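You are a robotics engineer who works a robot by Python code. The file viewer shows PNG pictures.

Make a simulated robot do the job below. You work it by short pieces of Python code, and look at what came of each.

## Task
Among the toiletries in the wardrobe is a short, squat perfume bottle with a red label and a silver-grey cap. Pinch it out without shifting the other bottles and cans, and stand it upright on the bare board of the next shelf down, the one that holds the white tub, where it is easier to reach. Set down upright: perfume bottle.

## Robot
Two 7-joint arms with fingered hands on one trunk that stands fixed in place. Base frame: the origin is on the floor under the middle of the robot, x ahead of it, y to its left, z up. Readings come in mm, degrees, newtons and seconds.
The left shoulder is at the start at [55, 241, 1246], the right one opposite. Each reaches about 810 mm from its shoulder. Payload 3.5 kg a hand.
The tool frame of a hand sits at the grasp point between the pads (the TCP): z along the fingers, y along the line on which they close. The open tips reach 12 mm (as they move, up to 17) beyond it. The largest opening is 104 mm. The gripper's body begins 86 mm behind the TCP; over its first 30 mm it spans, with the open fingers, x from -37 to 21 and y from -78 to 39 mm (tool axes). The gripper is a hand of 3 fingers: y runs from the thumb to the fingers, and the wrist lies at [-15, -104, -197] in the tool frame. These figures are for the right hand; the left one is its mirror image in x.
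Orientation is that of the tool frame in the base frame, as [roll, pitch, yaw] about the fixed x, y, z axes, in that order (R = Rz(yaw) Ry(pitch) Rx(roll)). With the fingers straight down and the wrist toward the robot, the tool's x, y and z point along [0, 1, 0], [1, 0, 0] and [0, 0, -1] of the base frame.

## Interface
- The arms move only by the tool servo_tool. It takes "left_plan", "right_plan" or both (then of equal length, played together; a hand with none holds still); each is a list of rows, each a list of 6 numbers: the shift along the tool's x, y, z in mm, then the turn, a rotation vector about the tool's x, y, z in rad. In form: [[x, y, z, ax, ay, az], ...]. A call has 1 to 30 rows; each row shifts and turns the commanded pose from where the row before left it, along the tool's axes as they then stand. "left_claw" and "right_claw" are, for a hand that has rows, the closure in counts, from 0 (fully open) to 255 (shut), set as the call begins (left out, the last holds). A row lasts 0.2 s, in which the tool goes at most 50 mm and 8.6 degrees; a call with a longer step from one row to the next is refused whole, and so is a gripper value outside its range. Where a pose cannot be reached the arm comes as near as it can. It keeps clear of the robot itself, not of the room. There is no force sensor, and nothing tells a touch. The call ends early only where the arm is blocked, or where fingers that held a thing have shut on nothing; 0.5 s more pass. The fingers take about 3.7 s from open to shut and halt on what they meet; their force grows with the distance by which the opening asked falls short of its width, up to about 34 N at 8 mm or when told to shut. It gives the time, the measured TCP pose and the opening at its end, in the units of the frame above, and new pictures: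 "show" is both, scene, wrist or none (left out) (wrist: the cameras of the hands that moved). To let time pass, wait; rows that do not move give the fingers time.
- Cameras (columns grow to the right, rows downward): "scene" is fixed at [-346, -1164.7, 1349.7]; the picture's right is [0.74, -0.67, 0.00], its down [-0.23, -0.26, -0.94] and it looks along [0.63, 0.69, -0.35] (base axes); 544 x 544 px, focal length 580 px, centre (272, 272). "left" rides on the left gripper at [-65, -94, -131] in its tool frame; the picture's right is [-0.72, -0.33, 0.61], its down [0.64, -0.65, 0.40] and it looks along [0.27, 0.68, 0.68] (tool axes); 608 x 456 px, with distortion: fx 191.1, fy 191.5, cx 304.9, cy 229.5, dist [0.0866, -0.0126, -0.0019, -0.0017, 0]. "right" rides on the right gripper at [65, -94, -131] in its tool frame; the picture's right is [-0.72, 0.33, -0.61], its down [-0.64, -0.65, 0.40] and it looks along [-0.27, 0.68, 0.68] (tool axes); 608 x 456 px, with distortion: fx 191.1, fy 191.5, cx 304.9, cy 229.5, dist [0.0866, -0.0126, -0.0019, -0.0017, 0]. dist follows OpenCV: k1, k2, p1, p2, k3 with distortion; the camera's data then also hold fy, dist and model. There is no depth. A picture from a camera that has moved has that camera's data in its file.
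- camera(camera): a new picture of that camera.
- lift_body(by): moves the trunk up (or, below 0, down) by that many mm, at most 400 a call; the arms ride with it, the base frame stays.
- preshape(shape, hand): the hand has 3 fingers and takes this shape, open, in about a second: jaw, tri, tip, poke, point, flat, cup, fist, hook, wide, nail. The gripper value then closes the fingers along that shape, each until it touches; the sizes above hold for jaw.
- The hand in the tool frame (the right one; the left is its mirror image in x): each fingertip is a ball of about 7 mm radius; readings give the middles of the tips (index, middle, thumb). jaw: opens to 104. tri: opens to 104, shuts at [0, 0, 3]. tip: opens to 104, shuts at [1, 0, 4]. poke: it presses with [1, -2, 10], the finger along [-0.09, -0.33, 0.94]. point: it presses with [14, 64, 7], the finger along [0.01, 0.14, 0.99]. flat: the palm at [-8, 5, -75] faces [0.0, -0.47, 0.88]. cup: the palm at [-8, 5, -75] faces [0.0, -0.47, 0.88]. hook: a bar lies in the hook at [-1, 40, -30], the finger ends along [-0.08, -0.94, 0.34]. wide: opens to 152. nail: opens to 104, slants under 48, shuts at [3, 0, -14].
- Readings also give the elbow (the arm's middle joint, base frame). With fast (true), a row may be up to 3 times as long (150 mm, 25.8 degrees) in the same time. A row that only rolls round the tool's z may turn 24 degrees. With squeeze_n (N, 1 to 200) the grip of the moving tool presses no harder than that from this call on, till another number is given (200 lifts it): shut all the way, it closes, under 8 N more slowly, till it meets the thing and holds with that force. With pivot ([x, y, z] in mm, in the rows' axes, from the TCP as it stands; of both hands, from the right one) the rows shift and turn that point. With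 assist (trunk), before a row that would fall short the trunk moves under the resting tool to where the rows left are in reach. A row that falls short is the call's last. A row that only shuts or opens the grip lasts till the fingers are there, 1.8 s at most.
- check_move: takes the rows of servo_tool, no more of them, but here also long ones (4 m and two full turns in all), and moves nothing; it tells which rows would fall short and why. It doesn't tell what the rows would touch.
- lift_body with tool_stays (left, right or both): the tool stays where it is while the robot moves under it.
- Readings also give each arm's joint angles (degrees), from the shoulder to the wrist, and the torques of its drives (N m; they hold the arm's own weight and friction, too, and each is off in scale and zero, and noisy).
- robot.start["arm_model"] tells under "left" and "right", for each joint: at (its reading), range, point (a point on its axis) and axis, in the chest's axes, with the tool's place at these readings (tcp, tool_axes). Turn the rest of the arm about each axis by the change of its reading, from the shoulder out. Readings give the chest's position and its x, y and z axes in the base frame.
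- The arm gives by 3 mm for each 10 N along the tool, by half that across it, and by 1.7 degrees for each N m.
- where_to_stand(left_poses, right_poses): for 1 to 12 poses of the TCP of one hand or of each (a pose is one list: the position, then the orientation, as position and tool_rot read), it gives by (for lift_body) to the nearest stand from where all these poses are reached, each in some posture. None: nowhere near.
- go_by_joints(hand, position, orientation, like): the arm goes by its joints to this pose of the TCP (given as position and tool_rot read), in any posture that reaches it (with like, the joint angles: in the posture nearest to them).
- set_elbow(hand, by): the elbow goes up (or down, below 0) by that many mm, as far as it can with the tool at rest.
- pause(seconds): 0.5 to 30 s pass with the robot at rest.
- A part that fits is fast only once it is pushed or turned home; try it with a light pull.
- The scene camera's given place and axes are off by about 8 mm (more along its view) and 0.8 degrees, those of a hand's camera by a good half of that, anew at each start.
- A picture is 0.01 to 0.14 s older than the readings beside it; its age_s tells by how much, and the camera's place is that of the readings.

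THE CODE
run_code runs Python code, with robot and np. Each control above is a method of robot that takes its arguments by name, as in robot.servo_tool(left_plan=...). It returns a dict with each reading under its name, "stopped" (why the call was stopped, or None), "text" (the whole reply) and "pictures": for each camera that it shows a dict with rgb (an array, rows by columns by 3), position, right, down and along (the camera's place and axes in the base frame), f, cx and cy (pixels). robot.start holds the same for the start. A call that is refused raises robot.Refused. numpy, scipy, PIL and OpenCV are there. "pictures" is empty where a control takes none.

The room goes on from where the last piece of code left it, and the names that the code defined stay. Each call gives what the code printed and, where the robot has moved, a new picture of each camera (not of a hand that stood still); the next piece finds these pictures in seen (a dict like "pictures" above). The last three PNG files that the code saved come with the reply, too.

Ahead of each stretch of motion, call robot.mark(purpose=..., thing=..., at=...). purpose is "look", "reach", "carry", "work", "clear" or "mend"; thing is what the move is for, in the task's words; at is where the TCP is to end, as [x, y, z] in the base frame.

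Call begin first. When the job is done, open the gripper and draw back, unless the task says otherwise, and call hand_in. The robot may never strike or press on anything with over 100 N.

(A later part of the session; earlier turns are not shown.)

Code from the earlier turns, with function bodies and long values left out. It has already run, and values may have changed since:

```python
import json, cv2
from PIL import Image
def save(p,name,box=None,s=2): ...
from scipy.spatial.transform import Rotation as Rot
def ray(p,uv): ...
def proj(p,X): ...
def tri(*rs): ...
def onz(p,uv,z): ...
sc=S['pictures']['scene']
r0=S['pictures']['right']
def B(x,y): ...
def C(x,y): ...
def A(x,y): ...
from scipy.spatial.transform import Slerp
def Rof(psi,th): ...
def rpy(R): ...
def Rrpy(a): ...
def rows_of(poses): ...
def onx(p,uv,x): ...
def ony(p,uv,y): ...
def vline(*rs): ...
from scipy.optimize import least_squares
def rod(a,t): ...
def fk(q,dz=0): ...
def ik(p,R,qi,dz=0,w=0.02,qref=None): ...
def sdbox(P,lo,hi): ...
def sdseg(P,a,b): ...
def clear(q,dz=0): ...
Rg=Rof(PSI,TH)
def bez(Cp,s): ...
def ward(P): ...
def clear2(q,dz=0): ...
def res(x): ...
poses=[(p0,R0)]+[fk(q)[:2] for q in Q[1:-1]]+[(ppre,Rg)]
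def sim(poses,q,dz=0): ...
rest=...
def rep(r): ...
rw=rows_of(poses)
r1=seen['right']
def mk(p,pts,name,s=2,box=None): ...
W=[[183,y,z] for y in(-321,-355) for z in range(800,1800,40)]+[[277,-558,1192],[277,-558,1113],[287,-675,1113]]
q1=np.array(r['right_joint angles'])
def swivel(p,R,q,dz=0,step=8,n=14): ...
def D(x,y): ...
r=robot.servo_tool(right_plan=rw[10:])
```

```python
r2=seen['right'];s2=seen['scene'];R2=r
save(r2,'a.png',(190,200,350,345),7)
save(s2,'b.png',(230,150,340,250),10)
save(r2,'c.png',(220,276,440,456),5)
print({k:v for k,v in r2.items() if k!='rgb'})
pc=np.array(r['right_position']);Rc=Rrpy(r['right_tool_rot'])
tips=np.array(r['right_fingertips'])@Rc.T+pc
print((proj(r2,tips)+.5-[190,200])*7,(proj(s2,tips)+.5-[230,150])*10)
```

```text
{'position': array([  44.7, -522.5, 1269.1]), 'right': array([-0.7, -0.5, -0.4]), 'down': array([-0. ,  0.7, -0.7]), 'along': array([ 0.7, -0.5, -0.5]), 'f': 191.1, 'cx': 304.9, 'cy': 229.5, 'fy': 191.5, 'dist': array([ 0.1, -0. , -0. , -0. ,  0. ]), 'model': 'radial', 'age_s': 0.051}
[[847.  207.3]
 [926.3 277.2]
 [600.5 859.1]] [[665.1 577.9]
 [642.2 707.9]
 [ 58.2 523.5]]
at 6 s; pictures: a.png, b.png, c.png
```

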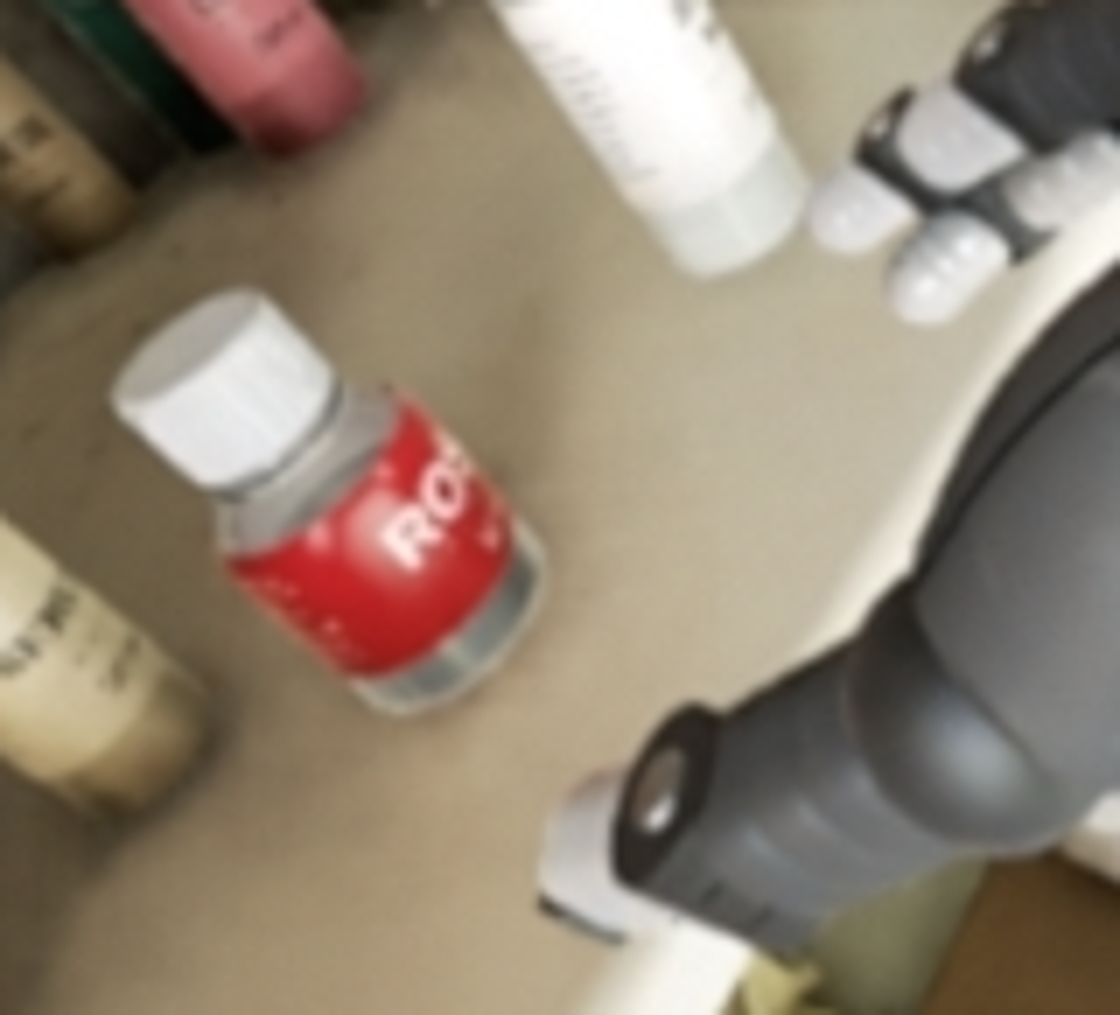

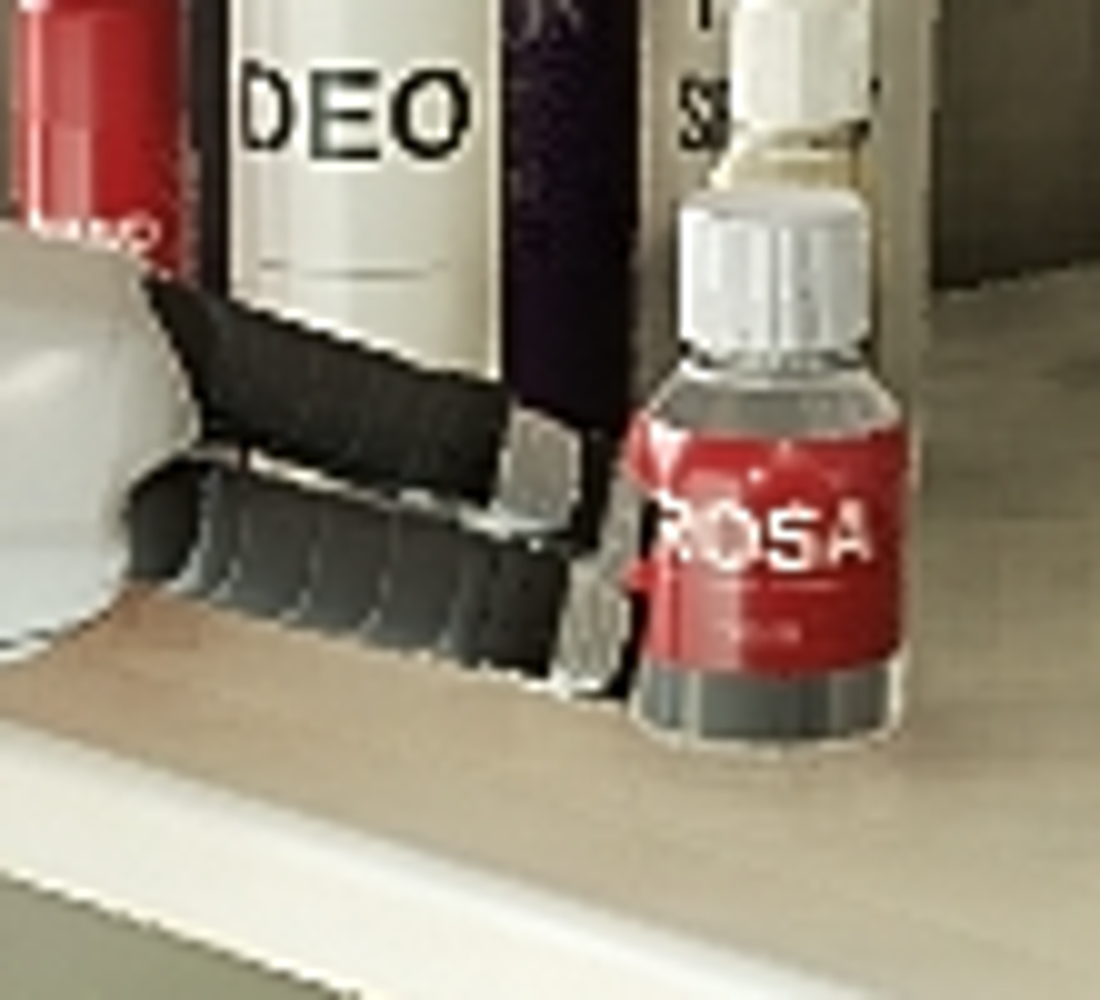

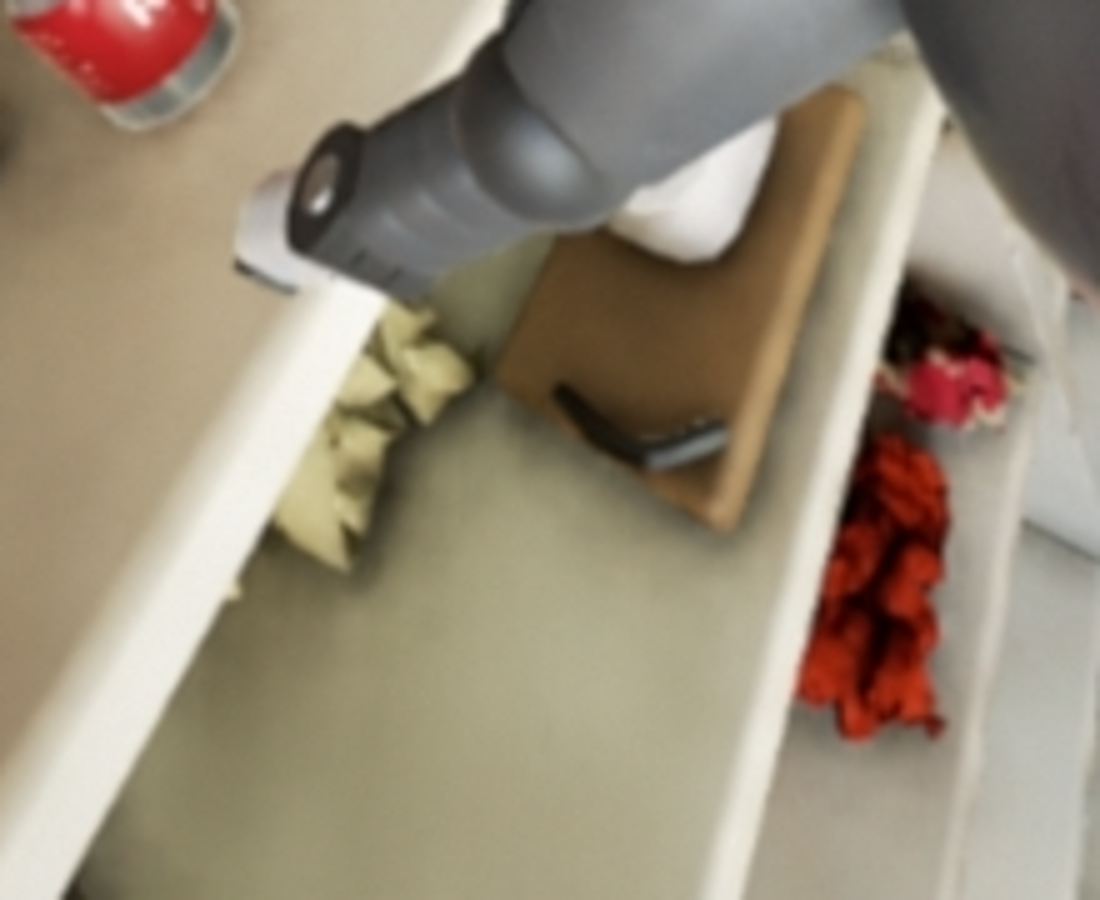

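```python
def E(x,y): return (190+x/7-.5,200+y/7-.5)
def F(x,y): return (230+x/10-.5,150+y/10-.5)
def G(x,y): return (220+x/5-.5,276+y/5-.5)
def L(x,y): return (170+x/4-.5,240+y/4-.5)
save(r2,'a.png',(0,130,320,456),4)
def adj(p,x):
    Rm=np.stack([p['right'],p['down'],p['along']],1);Rn=Rm@Rot.from_rotvec(np.radians(x[3:6])).as_matrix()
    q=dict(p);q['position']=p['position']+Rm@x[:3];q['right'],q['down'],q['along']=Rn.T;return q
obs={'rosa_top':[(sc,F(775,205)),(r0,B(876,372)),(r1,D(688,672)),(r2,E(186,348))],
'rosa_base':[(sc,F(767,722)),(r0,B(735,375)),(r2,E(445,620))],
'small_top':[(sc,C(560,399)),(r1,D(435,415)),(r2,(151,262))],
'mic_top':[(sc,C(822,360)),(r0,B(1165,495)),(r2,(251,160))],
'mic_base':[(sc,C(802,745)),(r0,B(872,463)),(r2,E(738,218))],
'board1':[(sc,L(464,668)),(r0,B(415,487)),(r2,G(720,522))],
'board2':[(sc,L(838,888)),(r0,B(597,597)),(r2,G(845,92))],
'key1':[(sc,L(606,592)),(r2,G(558,388))],
'key2':[(sc,L(518,674)),(r2,G(724,432)),(r0,B(447,498))],
}
known=[(tips[0],r2,E(850,210),1),(tips[1],r2,E(928,282),1),(tips[2],r2,E(600,860),2),(tips[0],s2,F(620,525),2),(tips[1],s2,F(598,650),2)]
def ba():
    names=list(obs);X0=np.array([tri(*[ray(p,uv) for p,uv in obs[n]])[0] for n in names])
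    def cam(p,x): return adj(p,x[6:12] if 'dist' in p else x[:6])
    def f(x):
        o=[x[:3]/6,x[3:6]/.5,x[6:9]/3,x[9:12]/.3]
        for n,X in zip(names,x[12:].reshape(-1,3)):
            for p,uv in obs[n]: o.append((proj(cam(p,x),X)[0]-uv)/.8)
        for X,p,uv,s in known: o.append((proj(cam(p,x),X)[0]-uv)/s)
        return np.concatenate(o)
    s=least_squares(f,np.r_[np.zeros(12),X0.ravel()],loss='soft_l1')
    print(s.x[:12].round(2).tolist(),s.cost)
    P=dict(zip(names,s.x[12:].reshape(-1,3)))
    for n in names: print(n,P[n],[ (proj(cam(p,s.x),P[n])[0]-uv).round(1).tolist() for p,uv in obs[n]])
    return (lambda p:cam(p,s.x)),P
cal,P=ba()
for z in(790,795,800,805):
    print(z,[onz(cal(sc),uv,z) for uv in(L(100,530),L(500,780),L(872,1010),L(218,468),L(500,350))],[onz(cal(r2),uv,z) for uv in(G(706,890),G(815,470),G(915,130))])
for z in(1105,1110):
    print(z,[onz(cal(sc),uv,z) for uv in(C(62,637),C(500,768),C(950,915),C(200,603),C(700,498))],[onz(cal(r2),uv,z) for uv in(G(5,770),G(270,330))])
```

```text
[3.36, 2.0, -3.46, -0.4, 0.3, 0.11, -0.34, -1.49, -3.87, -0.29, -0.03, 0.3] 8.736040577228101
rosa_top [ 277.6 -569.4 1185.1] [[0.1, 0.3], [0.1, 0.6], [-0.4, -0.0], [-0.2, -0.1]]
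rosa_base [ 279.2 -568.4 1105.9] [[0.0, -0.5], [0.0, -0.3], [0.5, 0.2]]
small_top [ 332.6 -521.7 1205.5] [[0.4, -0.2], [0.2, 0.4], [-0.2, 0.2]]
mic_top [ 284.9 -686.1 1241.3] [[-0.0, 0.2], [-0.7, -0.0], [-0.1, -1.1]]
mic_base [ 288.7 -685.2 1107. ] [[0.1, -0.1], [0.2, 0.1], [-0.0, 0.4]]
board1 [ 219.7 -586.3  805.5] [[-0.5, 0.3], [0.3, 0.1], [-0.5, -0.1]]
board2 [ 222.7 -776.9  807.7] [[0.6, -0.3], [-0.2, 0.2], [0.5, 0.9]]
key1 [ 296.7 -595.1  813.8] [[0.0, -0.0], [0.0, 0.0]]
key2 [ 224.5 -613.1  813.8] [[-0.3, 0.2], [-0.1, 0.1], [1.1, -0.2]]
790 [array([ 190.2, -372.4,  790. ]), array([ 194.2, -634.6,  790. ]), array([ 197.8, -810.8,  790. ]), array([ 267.6, -363.1,  790. ]), array([ 462.3, -363.6,  790. ])] [array([ 196. , -498.4,  790. ]), array([ 196.9, -622.7,  790. ]), array([ 195.7, -779. ,  790. ])]
795 [array([ 185.4, -379.6,  795. ]), array([ 189.3, -639.4,  795. ]), array([ 193., -814.,  795.]), array([ 262.1, -370.3,  795. ]), array([ 455. , -370.9,  795. ])] [array([ 194.4, -498.6,  795. ]), array([ 195.3, -621.7,  795. ]), array([ 194.1, -776.3,  795. ])]
800 [array([ 180.6, -386.7,  800. ]), array([ 184.5, -644.2,  800. ]), array([ 188.1, -817.2,  800. ]), array([ 256.6, -377.5,  800. ]), array([ 447.8, -378.1,  800. ])] [array([ 192.8, -498.8,  800. ]), array([ 193.7, -620.6,  800. ]), array([ 192.5, -773.6,  800. ])]
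805 [array([ 175.8, -393.8,  805. ]), array([ 179.7, -649. ,  805. ]), array([ 183.2, -820.4,  805. ]), array([ 251.2, -384.8,  805. ]), array([ 440.6, -385.3,  805. ])] [array([ 191.2, -499.1,  805. ]), array([ 192.1, -619.6,  805. ]), array([ 191. , -770.9,  805. ])]
1105 [array([ 187.1, -375. , 1105. ]), array([ 195.1, -627.5, 1105. ]), array([ 192.5, -815.3, 1105. ]), array([ 266.5, -366.5, 1105. ]), array([ 611.4, -360. , 1105. ])] [array([ 194.9, -464.7, 1105. ]), array([ 195.7, -530.9, 1105. ])]
1110 [array([ 176.2, -391.2, 1110. ]), array([ 184.1, -638.6, 1110. ]), array([ 181.5, -822.6, 1110. ]), array([ 254., -383., 1110.]), array([ 591.8, -376.6, 1110. ])] [array([ 190.3, -466.4, 1110. ]), array([ 191.1, -530.6, 1110. ])]
at 6 s; pictures: a.png
```

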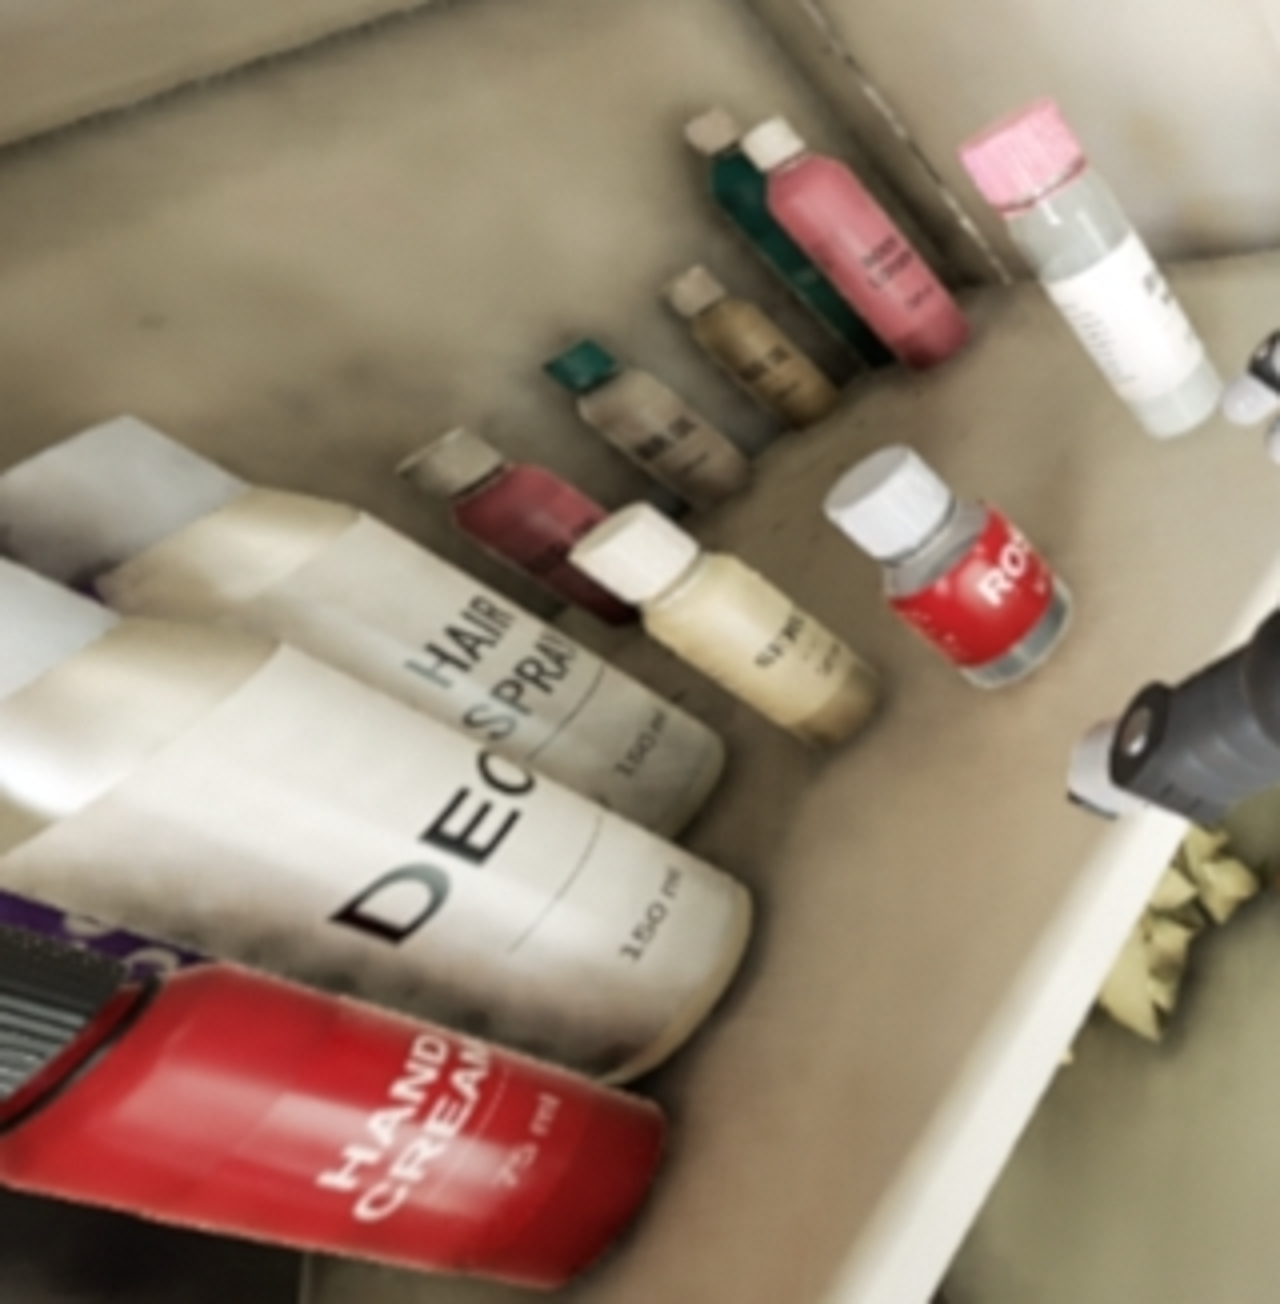

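```python
def cur(r): return np.array(r['right_position']),Rrpy(r['right_tool_rot'])
def line(a,b,n,ease=True):
    s=np.linspace(0,1,n+1)
    if ease: s=0.35*s+0.65*(3*s**2-2*s**3)
    sl=Slerp([0,1],Rot.from_matrix([a[1],b[1]]))
    return [(a[0]+(b[0]-a[0])*t,sl(min(t,1)).as_matrix()) for t in s]
pg=np.array([278,-569,1138.])
pl=rows_of(line(cur(r),(pg,Rg),8))
c=robot.check_move(right_plan=pl);print(c['text'])
if c['text'].startswith('every'):
    robot.mark(purpose="reach",thing="perfume bottle",at=pg.tolist())
    r=robot.servo_tool(right_plan=pl);rep(r)
```

```text
every row is in reach
right fingertips at the last pose, as now bent (base frame): [[297.0, -615.0, 1149.0], [291.0, -616.0, 1133.0], [269.0, -522.0, 1144.0]]
{'stopped': None, 'time_s': 8.3, 'right_position': [278.7, -568.8, 1145.3], 'right_tool_rot': [179.5, -67.7, 15.5], 'right_grip_width': 83.8, 'right_shape': 'jaw', 'right_fingertips': [[5.9, 48.1, 3.8], [-11.5, 48.6, 4.0], [0.3, -48.8, 2.7]], 'right_joint angles': [-7.5, 19.8, 84.5, 134.0, 62.8, -81.5, 58.9], 'right_joint torques': [0.22, 8.98, 1.5, 3.14, 0.23, 0.77, 0.02], 'right_elbow': [-4.0, -368.8, 979.7], "right joints allow a turn about the tool's z of": [110.0, -220.0], 'chest position': [33.4, -0.6, 1248.7]}
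at 8 s; pictures: scene, right
```

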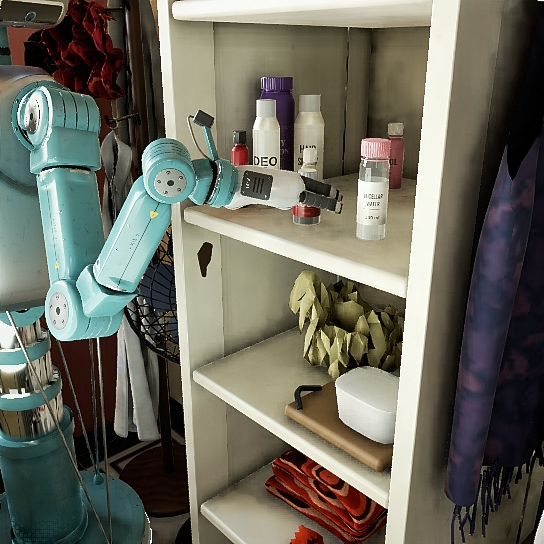

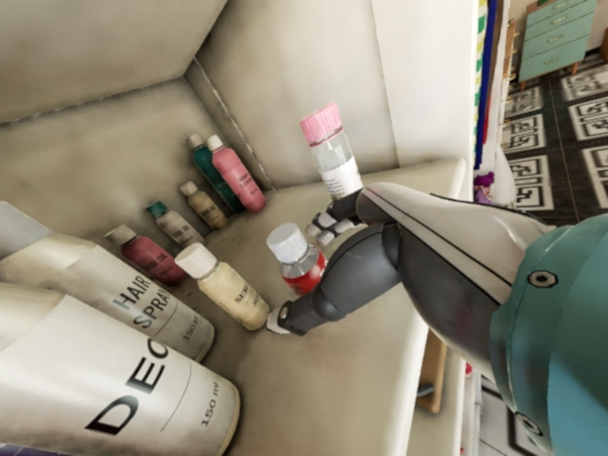

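```python
r3=seen['right'];s3=seen['scene'];R3=r
def circ(c,rad,n=24): return [np.array(c)+rad*np.array([np.cos(a),np.sin(a),0]) for a in np.linspace(0,2*np.pi,n,endpoint=False)]
pc,Rc=cur(r);tips3=np.array(r['right_fingertips'])@Rc.T+pc
pts=circ(P['rosa_top'],14.5)+circ([278.3,-569,1152],21.5)+circ([278.3,-569,1105],21.5)+list(tips3)+[P['rosa_top']]
mk(cal(r3),pts,'a.png',8,(240,200,370,340))
mk(cal(s3),pts,'b.png',10,(260,145,365,240))
```

```text
at 8 s; pictures: a.png, b.png
```

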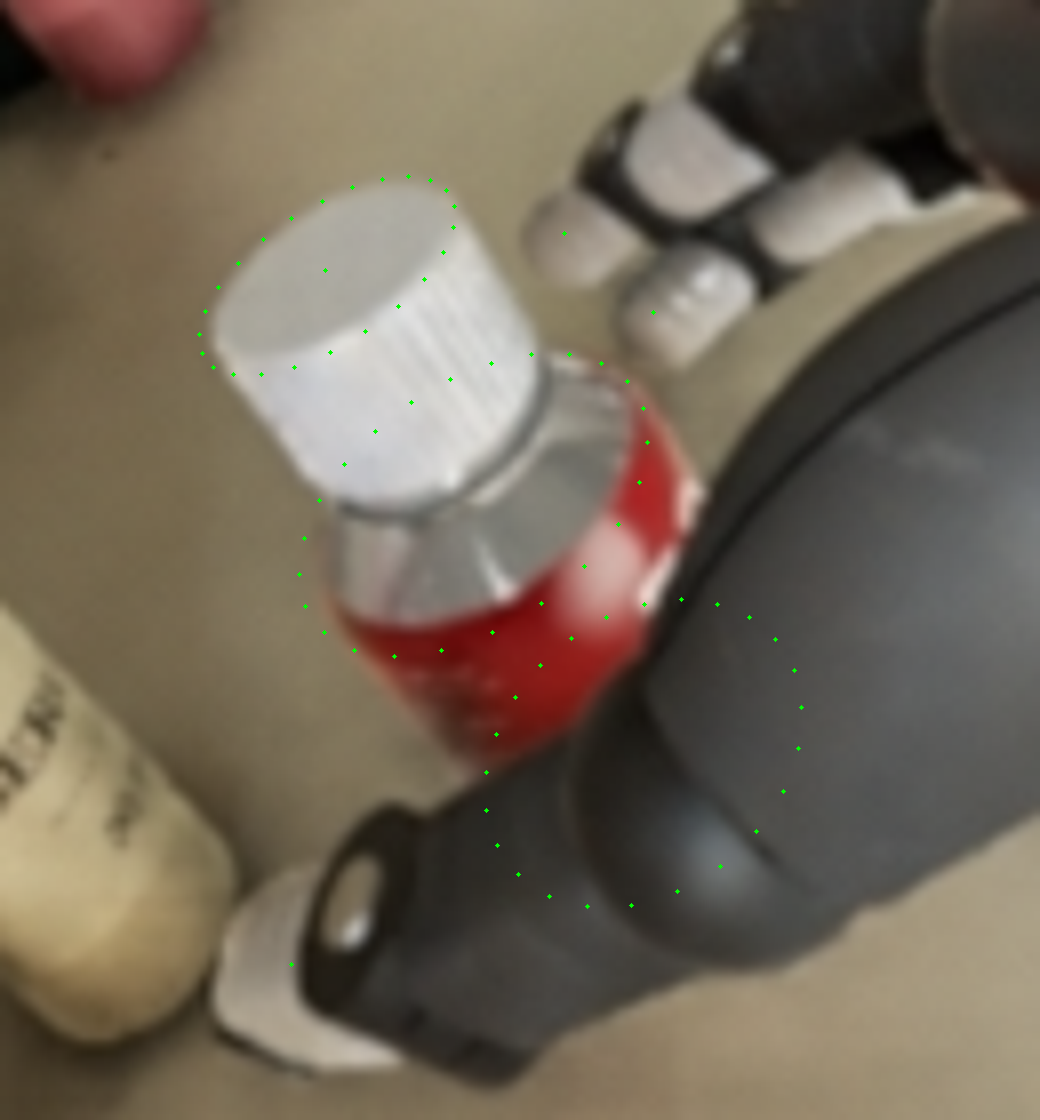

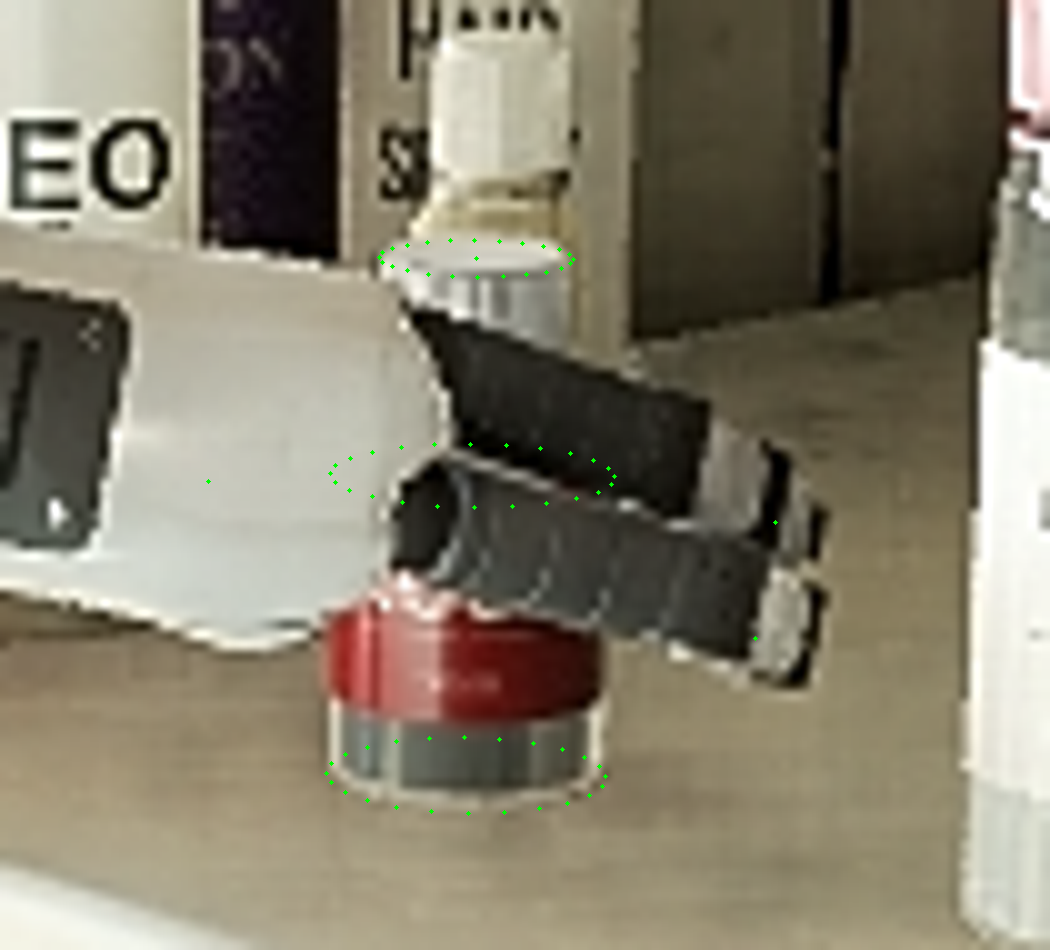

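```python
pg=np.array([278,-569.7,1138.])
robot.mark(purpose="reach",thing="perfume bottle",at=pg.tolist())
pl=rows_of(line(cur(r),(pg,cur(r)[1]),2))+[[0]*6]*6
r=robot.servo_tool(right_plan=pl,right_claw=255,squeeze_n=18);rep(r)
```

```text
{'stopped': None, 'time_s': 10.4, 'right_position': [277.2, -571.1, 1139.2], 'right_tool_rot': [179.5, -67.7, 15.5], 'right_grip_width': 35.1, 'right_shape': 'jaw', 'right_fingertips': [[5.6, 20.2, 4.0], [-10.3, 19.8, 4.8], [-0.3, -32.5, 4.4]], 'right_joint angles': [-7.5, 18.8, 84.4, 133.6, 62.9, -80.8, 57.6], 'right_joint torques': [-0.34, 8.42, 1.5, 3.04, 0.34, 0.69, -0.02], 'right_elbow': [-3.7, -364.6, 976.2], "right joints allow a turn about the tool's z of": [130.0, -220.0], 'chest position': [33.4, -0.6, 1248.7]}
at 10 s; pictures: scene, right
```

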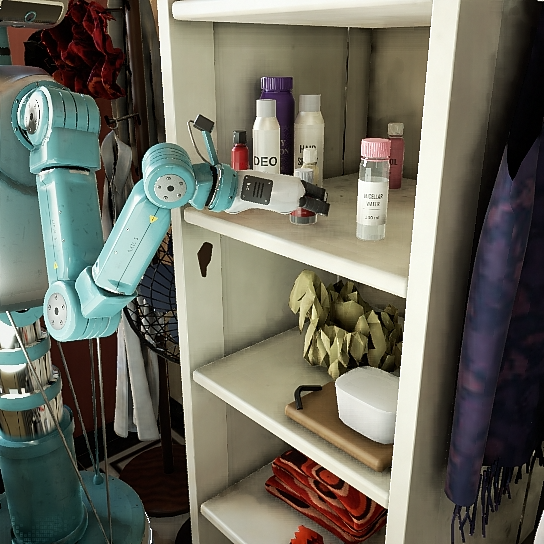

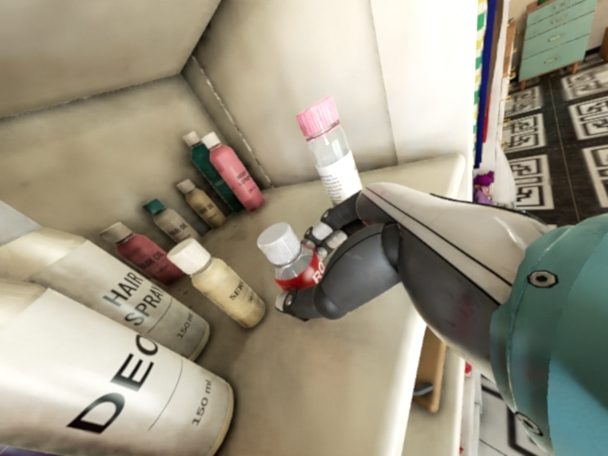

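```python
r4=seen['right'];s4=seen['scene'];R4=r
pc,Rc=cur(r);tips4=np.array(r['right_fingertips'])@Rc.T+pc
c=pc+Rc@[0,-6,0];print(c)
pts=circ([c[0],c[1],1185],14)+circ([c[0],c[1],1154],21)+circ([c[0],c[1],1106],21)+list(tips4)+[[c[0],c[1],1185]]
mk(cal(r4),pts,'a.png',8,(240,200,370,340))
mk(cal(s4),pts,'b.png',10,(260,145,365,240))
save(r4,'c.png',(370,300,500,456),6)
for uv in(L(665,560),L(570,500),L(537,465)): print(onz(cal(sc),uv,790))
for uv in(G(345,570),G(470,375),G(425,422),G(500,385),G(720,530)): print(onz(cal(r2),uv,790),onz(cal(r2),uv,830),onz(cal(r2),uv,900))
```

```text
[ 275.6 -565.3 1139.2]
[ 364.8 -569.4  790. ]
[ 372.4 -502.2  790. ]
[ 385.4 -467.3  790. ]
[ 369.7 -492.5  790. ] [ 342.6 -494.9  830. ] [ 295.1 -499.1  900. ]
[ 355.2 -583.6  790. ] [ 329.2 -578.4  830. ] [ 283.8 -569.4  900. ]
[ 366.3 -556.3  790. ] [ 339.5 -553.4  830. ] [ 292.4 -548.3  900. ]
[ 337.9 -587.   790. ] [ 313.4 -581.5  830. ] [ 270.5 -572.   900. ]
[ 223.7 -586.4  790. ] [ 208.7 -581.   830. ] [ 182.3 -571.6  900. ]
at 10 s; pictures: a.png, b.png, c.png
```

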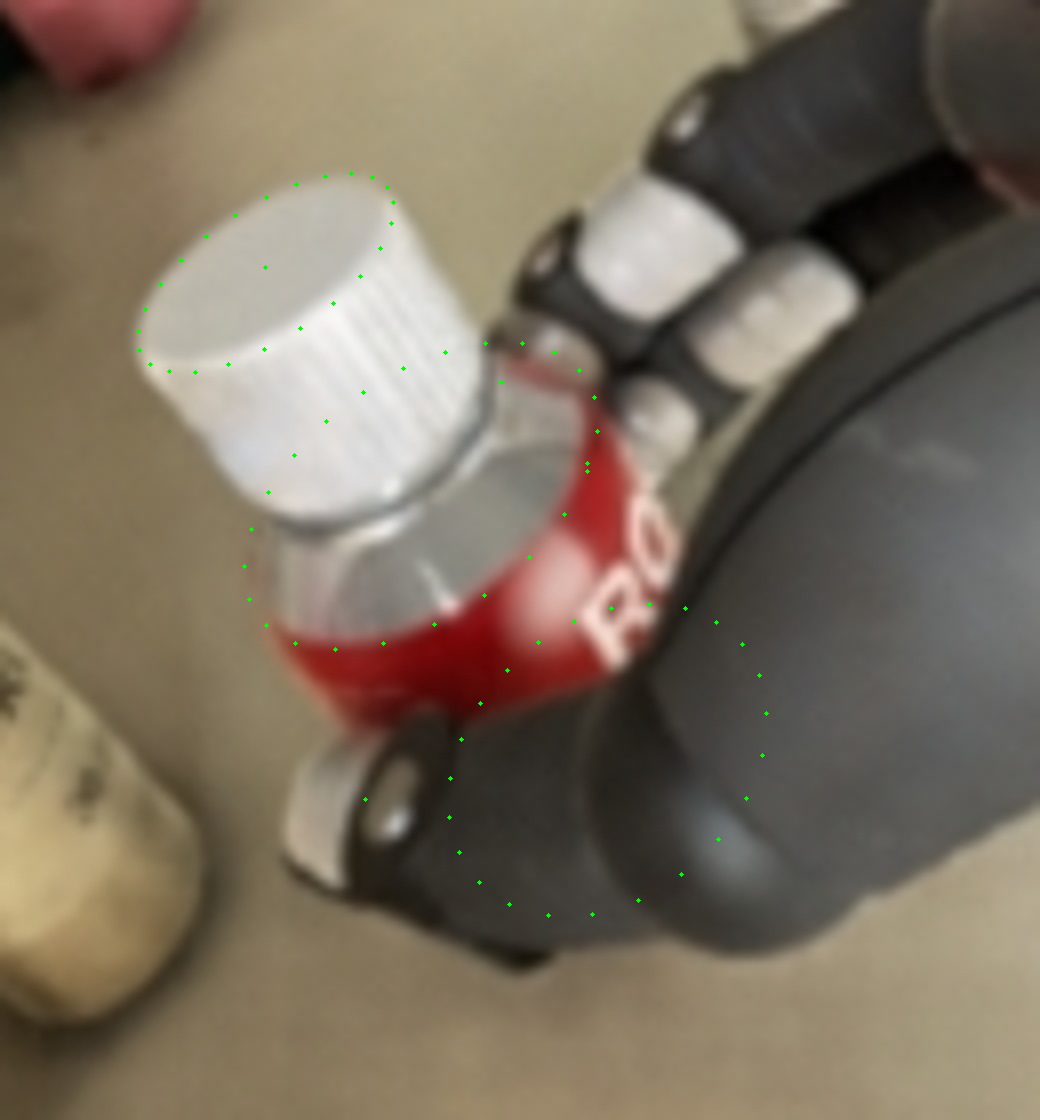

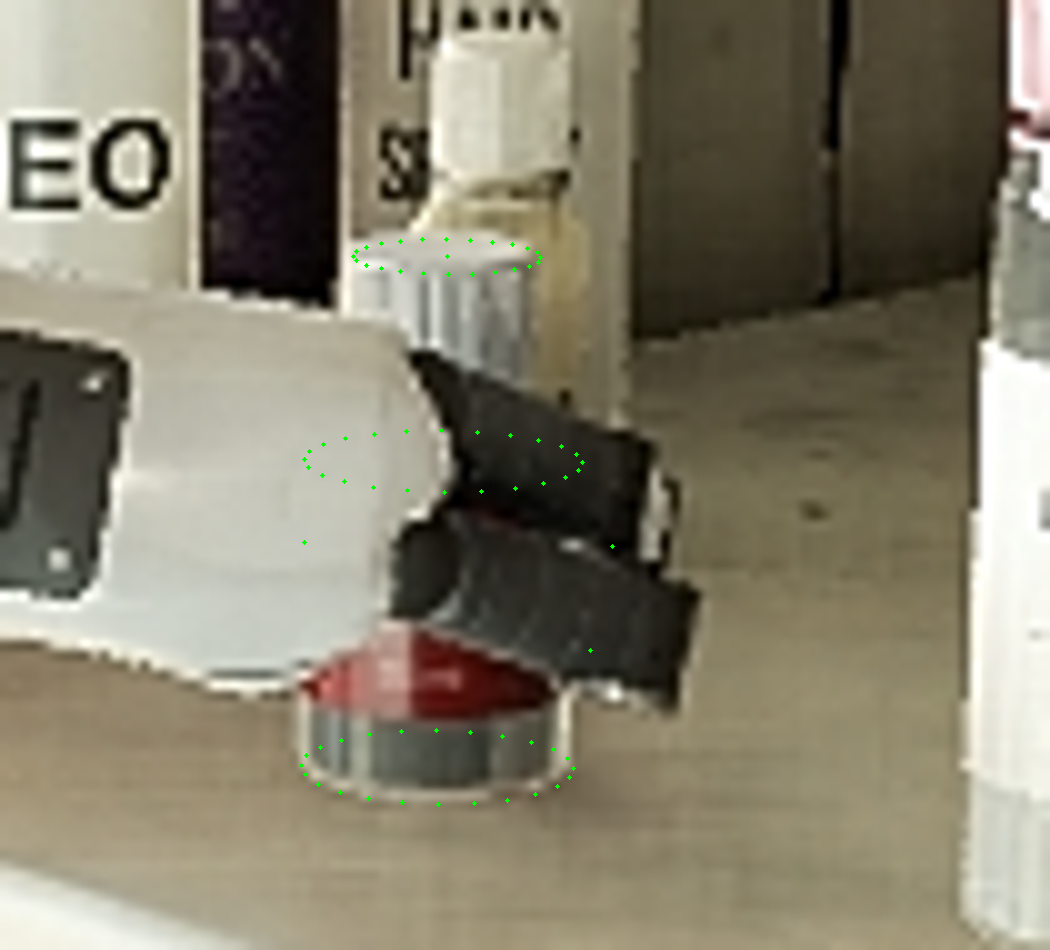

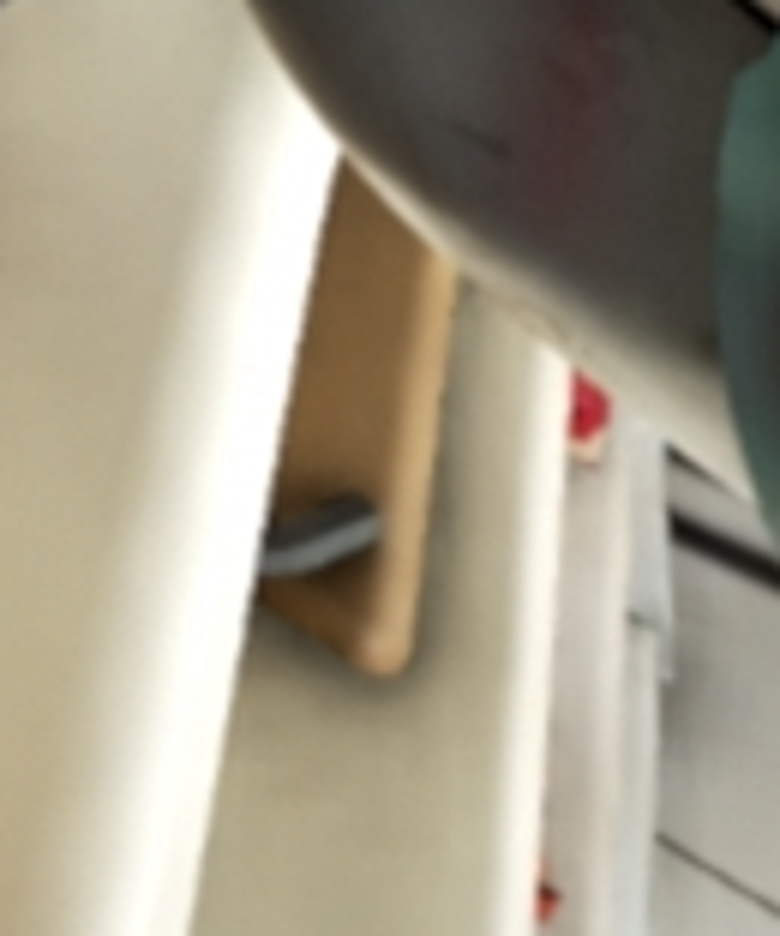

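```python
from scipy.interpolate import BSpline
def Rz(d): return Rot.from_euler('z',d,degrees=True).as_matrix()
def spl(Cp,n,k=3):
    Cp=np.array(Cp,float);m=len(Cp);t=np.r_[[0]*k,np.linspace(0,1,m-k+1),[1]*k]
    X=BSpline(t,Cp,k)(np.linspace(0,1,600));l=np.r_[0,np.cumsum(np.linalg.norm(np.diff(X,axis=0),axis=1))]
    s=np.linspace(0,1,n+1);s=0.25*s+0.75*(3*s**2-2*s**3)
    return np.stack([np.interp(s*l[-1],l,X[:,i]) for i in range(3)],1),s
def carry(dpsi,n=26):
    X,s=spl([pc,pc+[-3,0,32],[200,-580,1175],[125,-580,1170],[130,-560,1060],[135,-510,930],[170,-497,860],[256,-497,846]],n)
    u=np.clip((s-.15)/.65,0,1);u=3*u**2-2*u**3
    return [(x,Rz(dpsi*t)@Rc) for x,t in zip(X,u)]
q4=np.array(r['right_joint angles'])
for d in(-5,-18):
    print(d);cp=carry(d);sim(cp,q4);print(robot.check_move(right_plan=rows_of(cp))['text'])
```

```text
-5
[ 276. -571. 1146.] [ -8.  20.  85. 134.  63. -82.  59.] 0.0 el [  -6. -372.  980.] 6 91 142 135
[ 271. -572. 1155.] [ -8.  22.  86. 134.  64. -83.  60.] 0.0 el [  -8. -379.  984.] 8 95 149 134
[ 261. -573. 1164.] [ -9.  23.  89. 134.  66. -85.  61.] 0.0 el [ -12. -385.  988.] 12 103 155 134
[ 246. -574. 1170.] [-10.  23.  93. 134.  69. -86.  60.] 0.0 el [ -18. -388.  991.] 19 116 158 135
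[ 228. -576. 1173.] [-11.  23.  97. 133.  73. -88.  59.] 0.0 el [ -25. -387.  993.] 28 131 157 136
[ 207. -578. 1173.] [-12.  23. 101. 132.  76. -90.  57.] 0.0 el [ -33. -385.  994.] 40 148 155 138
[ 184. -579. 1173.] [-13.  22. 106. 130.  80. -91.  55.] 0.0 el [ -41. -381.  995.] 39 159 151 141
[ 159. -579. 1168.] [-15.  21. 110. 129.  83. -93.  52.] 0.0 el [ -49. -374.  994.] 36 167 144 144
[ 139. -577. 1153.] [-15.  18. 113. 128.  85. -94.  48.] 0.0 el [ -53. -358.  988.] 34 171 128 146
[ 131. -572. 1128.] [-13.  13. 113. 127.  85. -94.  43.] 0.0 el [ -48. -335.  977.] 31 166 105 147
[ 129. -566. 1101.] [-11.   8. 113. 127.  84. -93.  38.] 0.0 el [ -39. -311.  967.] 29 158 81 147
[ 129. -560. 1073.] [ -8.   4. 112. 127.  83. -92.  32.] 0.0 el [ -29. -286.  958.] 30 150 56 148
[ 130. -552. 1045.] [ -6.  -1. 111. 127.  82. -90.  27.] 0.0 el [ -18. -262.  953.] 44 144 32 149
[ 132. -543. 1018.] [ -4.  -6. 111. 126.  81. -89.  21.] 0.0 el [  -7. -239.  950.] 66 142 9 151
[ 134. -533.  991.] [ -2. -10. 111. 124.  80. -87.  16.] 0.0 el [   4. -218.  948.] 90 142 -12 153
[ 137. -525.  964.] [ -0. -13. 111. 122.  80. -86.  10.] 0.0 el [  14. -200.  949.] 111 140 -30 155
[ 142. -516.  939.] [  2. -16. 110. 120.  79. -84.   5.] 0.0 el [  23. -185.  950.] 102 138 -45 155
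[ 149. -510.  914.] [  3. -18. 110. 117.  79. -82.  -0.] 0.0 el [  32. -175.  952.] 93 136 -55 157
[ 160. -504.  893.] [  5. -19. 109. 114.  78. -80.  -4.] 0.0 el [  42. -167.  953.] 74 129 -63 158
[ 176. -501.  876.] [  7. -20. 107. 112.  76. -78.  -8.] 0.0 el [  52. -163.  954.] 56 119 -67 161
[ 193. -499.  865.] [  9. -21. 106. 111.  74. -77. -10.] 0.0 el [  63. -160.  955.] 45 108 -70 163
[ 210. -498.  857.] [ 11. -21. 105. 110.  73. -75. -11.] 0.0 el [  73. -158.  956.] 37 97 -72 163
[ 226. -497.  853.] [ 12. -21. 104. 109.  71. -73. -12.] 0.0 el [  81. -157.  957.] 32 88 -73 163
[ 239. -497.  849.] [ 14. -22. 103. 109.  69. -72. -13.] 0.0 el [  89. -156.  958.] 29 79 -74 163
[ 249. -497.  847.] [ 15. -22. 102. 108.  68. -71. -13.] 0.0 el [  94. -156.  959.] 27 70 -74 163
[ 256. -497.  846.] [ 15. -22. 101. 108.  68. -70. -13.] 0.0 el [  98. -156.  959.] 26 64 -74 163
every row is in reach
right fingertips at the last pose, as now bent (base frame): [[267.0, -514.0, 849.0], [262.0, -515.0, 832.0], [256.0, -462.0, 843.0]]
-18
[ 276. -571. 1146.] [ -8.  20.  85. 134.  63. -82.  59.] 0.0 el [  -6. -372.  980.] 6 91 142 135
[ 271. -572. 1155.] [ -8.  22.  86. 134.  64. -83.  60.] 0.0 el [  -8. -379.  984.] 8 95 149 134
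[ 261. -573. 1164.] [ -9.  23.  89. 134.  66. -85.  61.] 0.0 el [ -12. -385.  988.] 12 103 155 134
[ 246. -574. 1170.] [-10.  23.  93. 134.  69. -86.  60.] 0.0 el [ -18. -388.  991.] 19 116 158 135
[ 228. -576. 1173.] [-11.  23.  97. 133.  73. -88.  59.] 0.0 el [ -25. -387.  993.] 28 131 157 136
[ 207. -578. 1173.] [-12.  23. 101. 132.  76. -90.  57.] 0.0 el [ -33. -384.  994.] 40 148 154 138
[ 184. -579. 1173.] [-13.  22. 106. 131.  79. -91.  55.] 0.0 el [ -41. -380.  995.] 39 159 150 141
[ 159. -579. 1168.] [-14.  21. 110. 129.  82. -93.  53.] 0.0 el [ -49. -372.  993.] 37 167 142 143
[ 139. -577. 1153.] [-14.  17. 113. 129.  84. -93.  49.] 0.0 el [ -52. -354.  986.] 35 170 124 144
[ 131. -572. 1128.] [-12.  12. 113. 130.  83. -93.  44.] 0.0 el [ -46. -329.  974.] 34 164 99 143
[ 129. -566. 1101.] [-10.   6. 113. 131.  81. -91.  40.] 0.0 el [ -35. -300.  963.] 33 154 70 142
[ 129. -560. 1073.] [ -7.   0. 112. 132.  79. -89.  35.] 0.0 el [ -20. -270.  954.] 36 145 40 140
[ 130. -552. 1045.] [ -3.  -5. 112. 132.  77. -86.  30.] 0.0 el [  -5. -240.  949.] 50 139 10 140
[ 132. -543. 1018.] [ -0. -11. 112. 132.  75. -84.  24.] 0.0 el [  12. -211.  948.] 71 138 -19 140
[ 134. -533.  991.] [  3. -16. 113. 131.  75. -80.  18.] 0.0 el [  27. -184.  950.] 94 136 -46 142
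[ 137. -525.  964.] [  5. -20. 113. 129.  74. -77.  12.] 0.0 el [  41. -162.  954.] 106 135 -68 145
[ 142. -516.  939.] [  9. -23. 114. 127.  74. -76.   6.] 0.1 el [  58. -147.  958.] 96 128 -83 149
[ 149. -510.  914.] [ 16. -23. 119. 124.  72. -78.  -1.] 0.1 el [  91. -146.  961.] 87 108 -84 153
[ 160. -504.  893.] [ 21. -23. 122. 121.  70. -79.  -7.] 0.1 el [ 113. -146.  965.] 77 93 -82 154
[ 176. -501.  876.] [ 24. -23. 123. 118.  68. -78. -11.] 0.0 el [ 131. -145.  970.] 57 81 -64 155
[ 193. -499.  865.] [ 28. -23. 124. 117.  66. -78. -15.] 0.0 el [ 147. -145.  975.] 45 71 -48 156
[ 210. -498.  857.] [ 31. -23. 124. 115.  65. -76. -17.] 0.0 el [ 161. -145.  980.] 37 60 -39 157
[ 226. -497.  853.] [ 33. -23. 124. 115.  63. -75. -19.] 0.0 el [ 172. -145.  985.] 32 46 -30 158
[ 239. -497.  849.] [ 35. -23. 124. 114.  62. -75. -21.] 0.0 el [ 181. -145.  989.] 24 34 -22 159
[ 249. -497.  847.] [ 37. -23. 124. 113.  60. -74. -22.] 0.0 el [ 188. -145.  993.] 17 25 -15 160
[ 256. -497.  846.] [ 38. -23. 124. 113.  60. -73. -22.] 0.0 el [ 193. -145.  995.] 14 19 -10 161
every row is in reach
right fingertips at the last pose, as now bent (base frame): [[263.0, -516.0, 848.0], [257.0, -516.0, 832.0], [263.0, -463.0, 843.0]]
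at 10 s; pictures: scene
```

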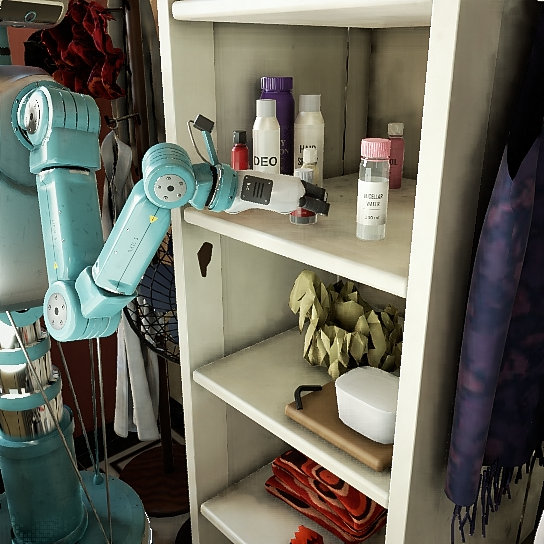

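```python
cp=carry(-8);cw=rows_of(cp)
c=robot.check_move(right_plan=cw);print(c['text'])
if c['text'].startswith('every'):
    robot.mark(purpose="carry",thing="perfume bottle",at=[256,-497,823])
    r=robot.servo_tool(right_plan=cw[:15]);rep(r);print(cp[15][0],rpy(cp[15][1]))
```

```text
every row is in reach
right fingertips at the last pose, as now bent (base frame): [[266.0, -515.0, 849.0], [261.0, -515.0, 833.0], [257.0, -462.0, 843.0]]
{'stopped': None, 'time_s': 14.0, 'right_position': [132.4, -532.5, 990.1], 'right_tool_rot': [179.4, -67.7, 9.3], 'right_grip_width': 30.2, 'right_shape': 'jaw', 'right_fingertips': [[4.9, 17.4, 3.6], [-10.9, 18.6, 4.2], [0.0, -30.5, 3.6]], 'right_joint angles': [9.9, -5.8, 120.4, 125.7, 73.6, -98.4, 13.3], 'right_joint torques': [-1.62, 4.87, -0.24, 4.55, 0.93, 0.32, 0.05], 'right_elbow': [60.9, -233.8, 943.6], "right joints allow a turn about the tool's z of": [170.0, -190.0], 'chest position': [33.4, -0.6, 1248.6]}
[ 133.9 -533.5  990.6] [179.5, -67.7, 9.23]
at 14 s; pictures: scene, right
```

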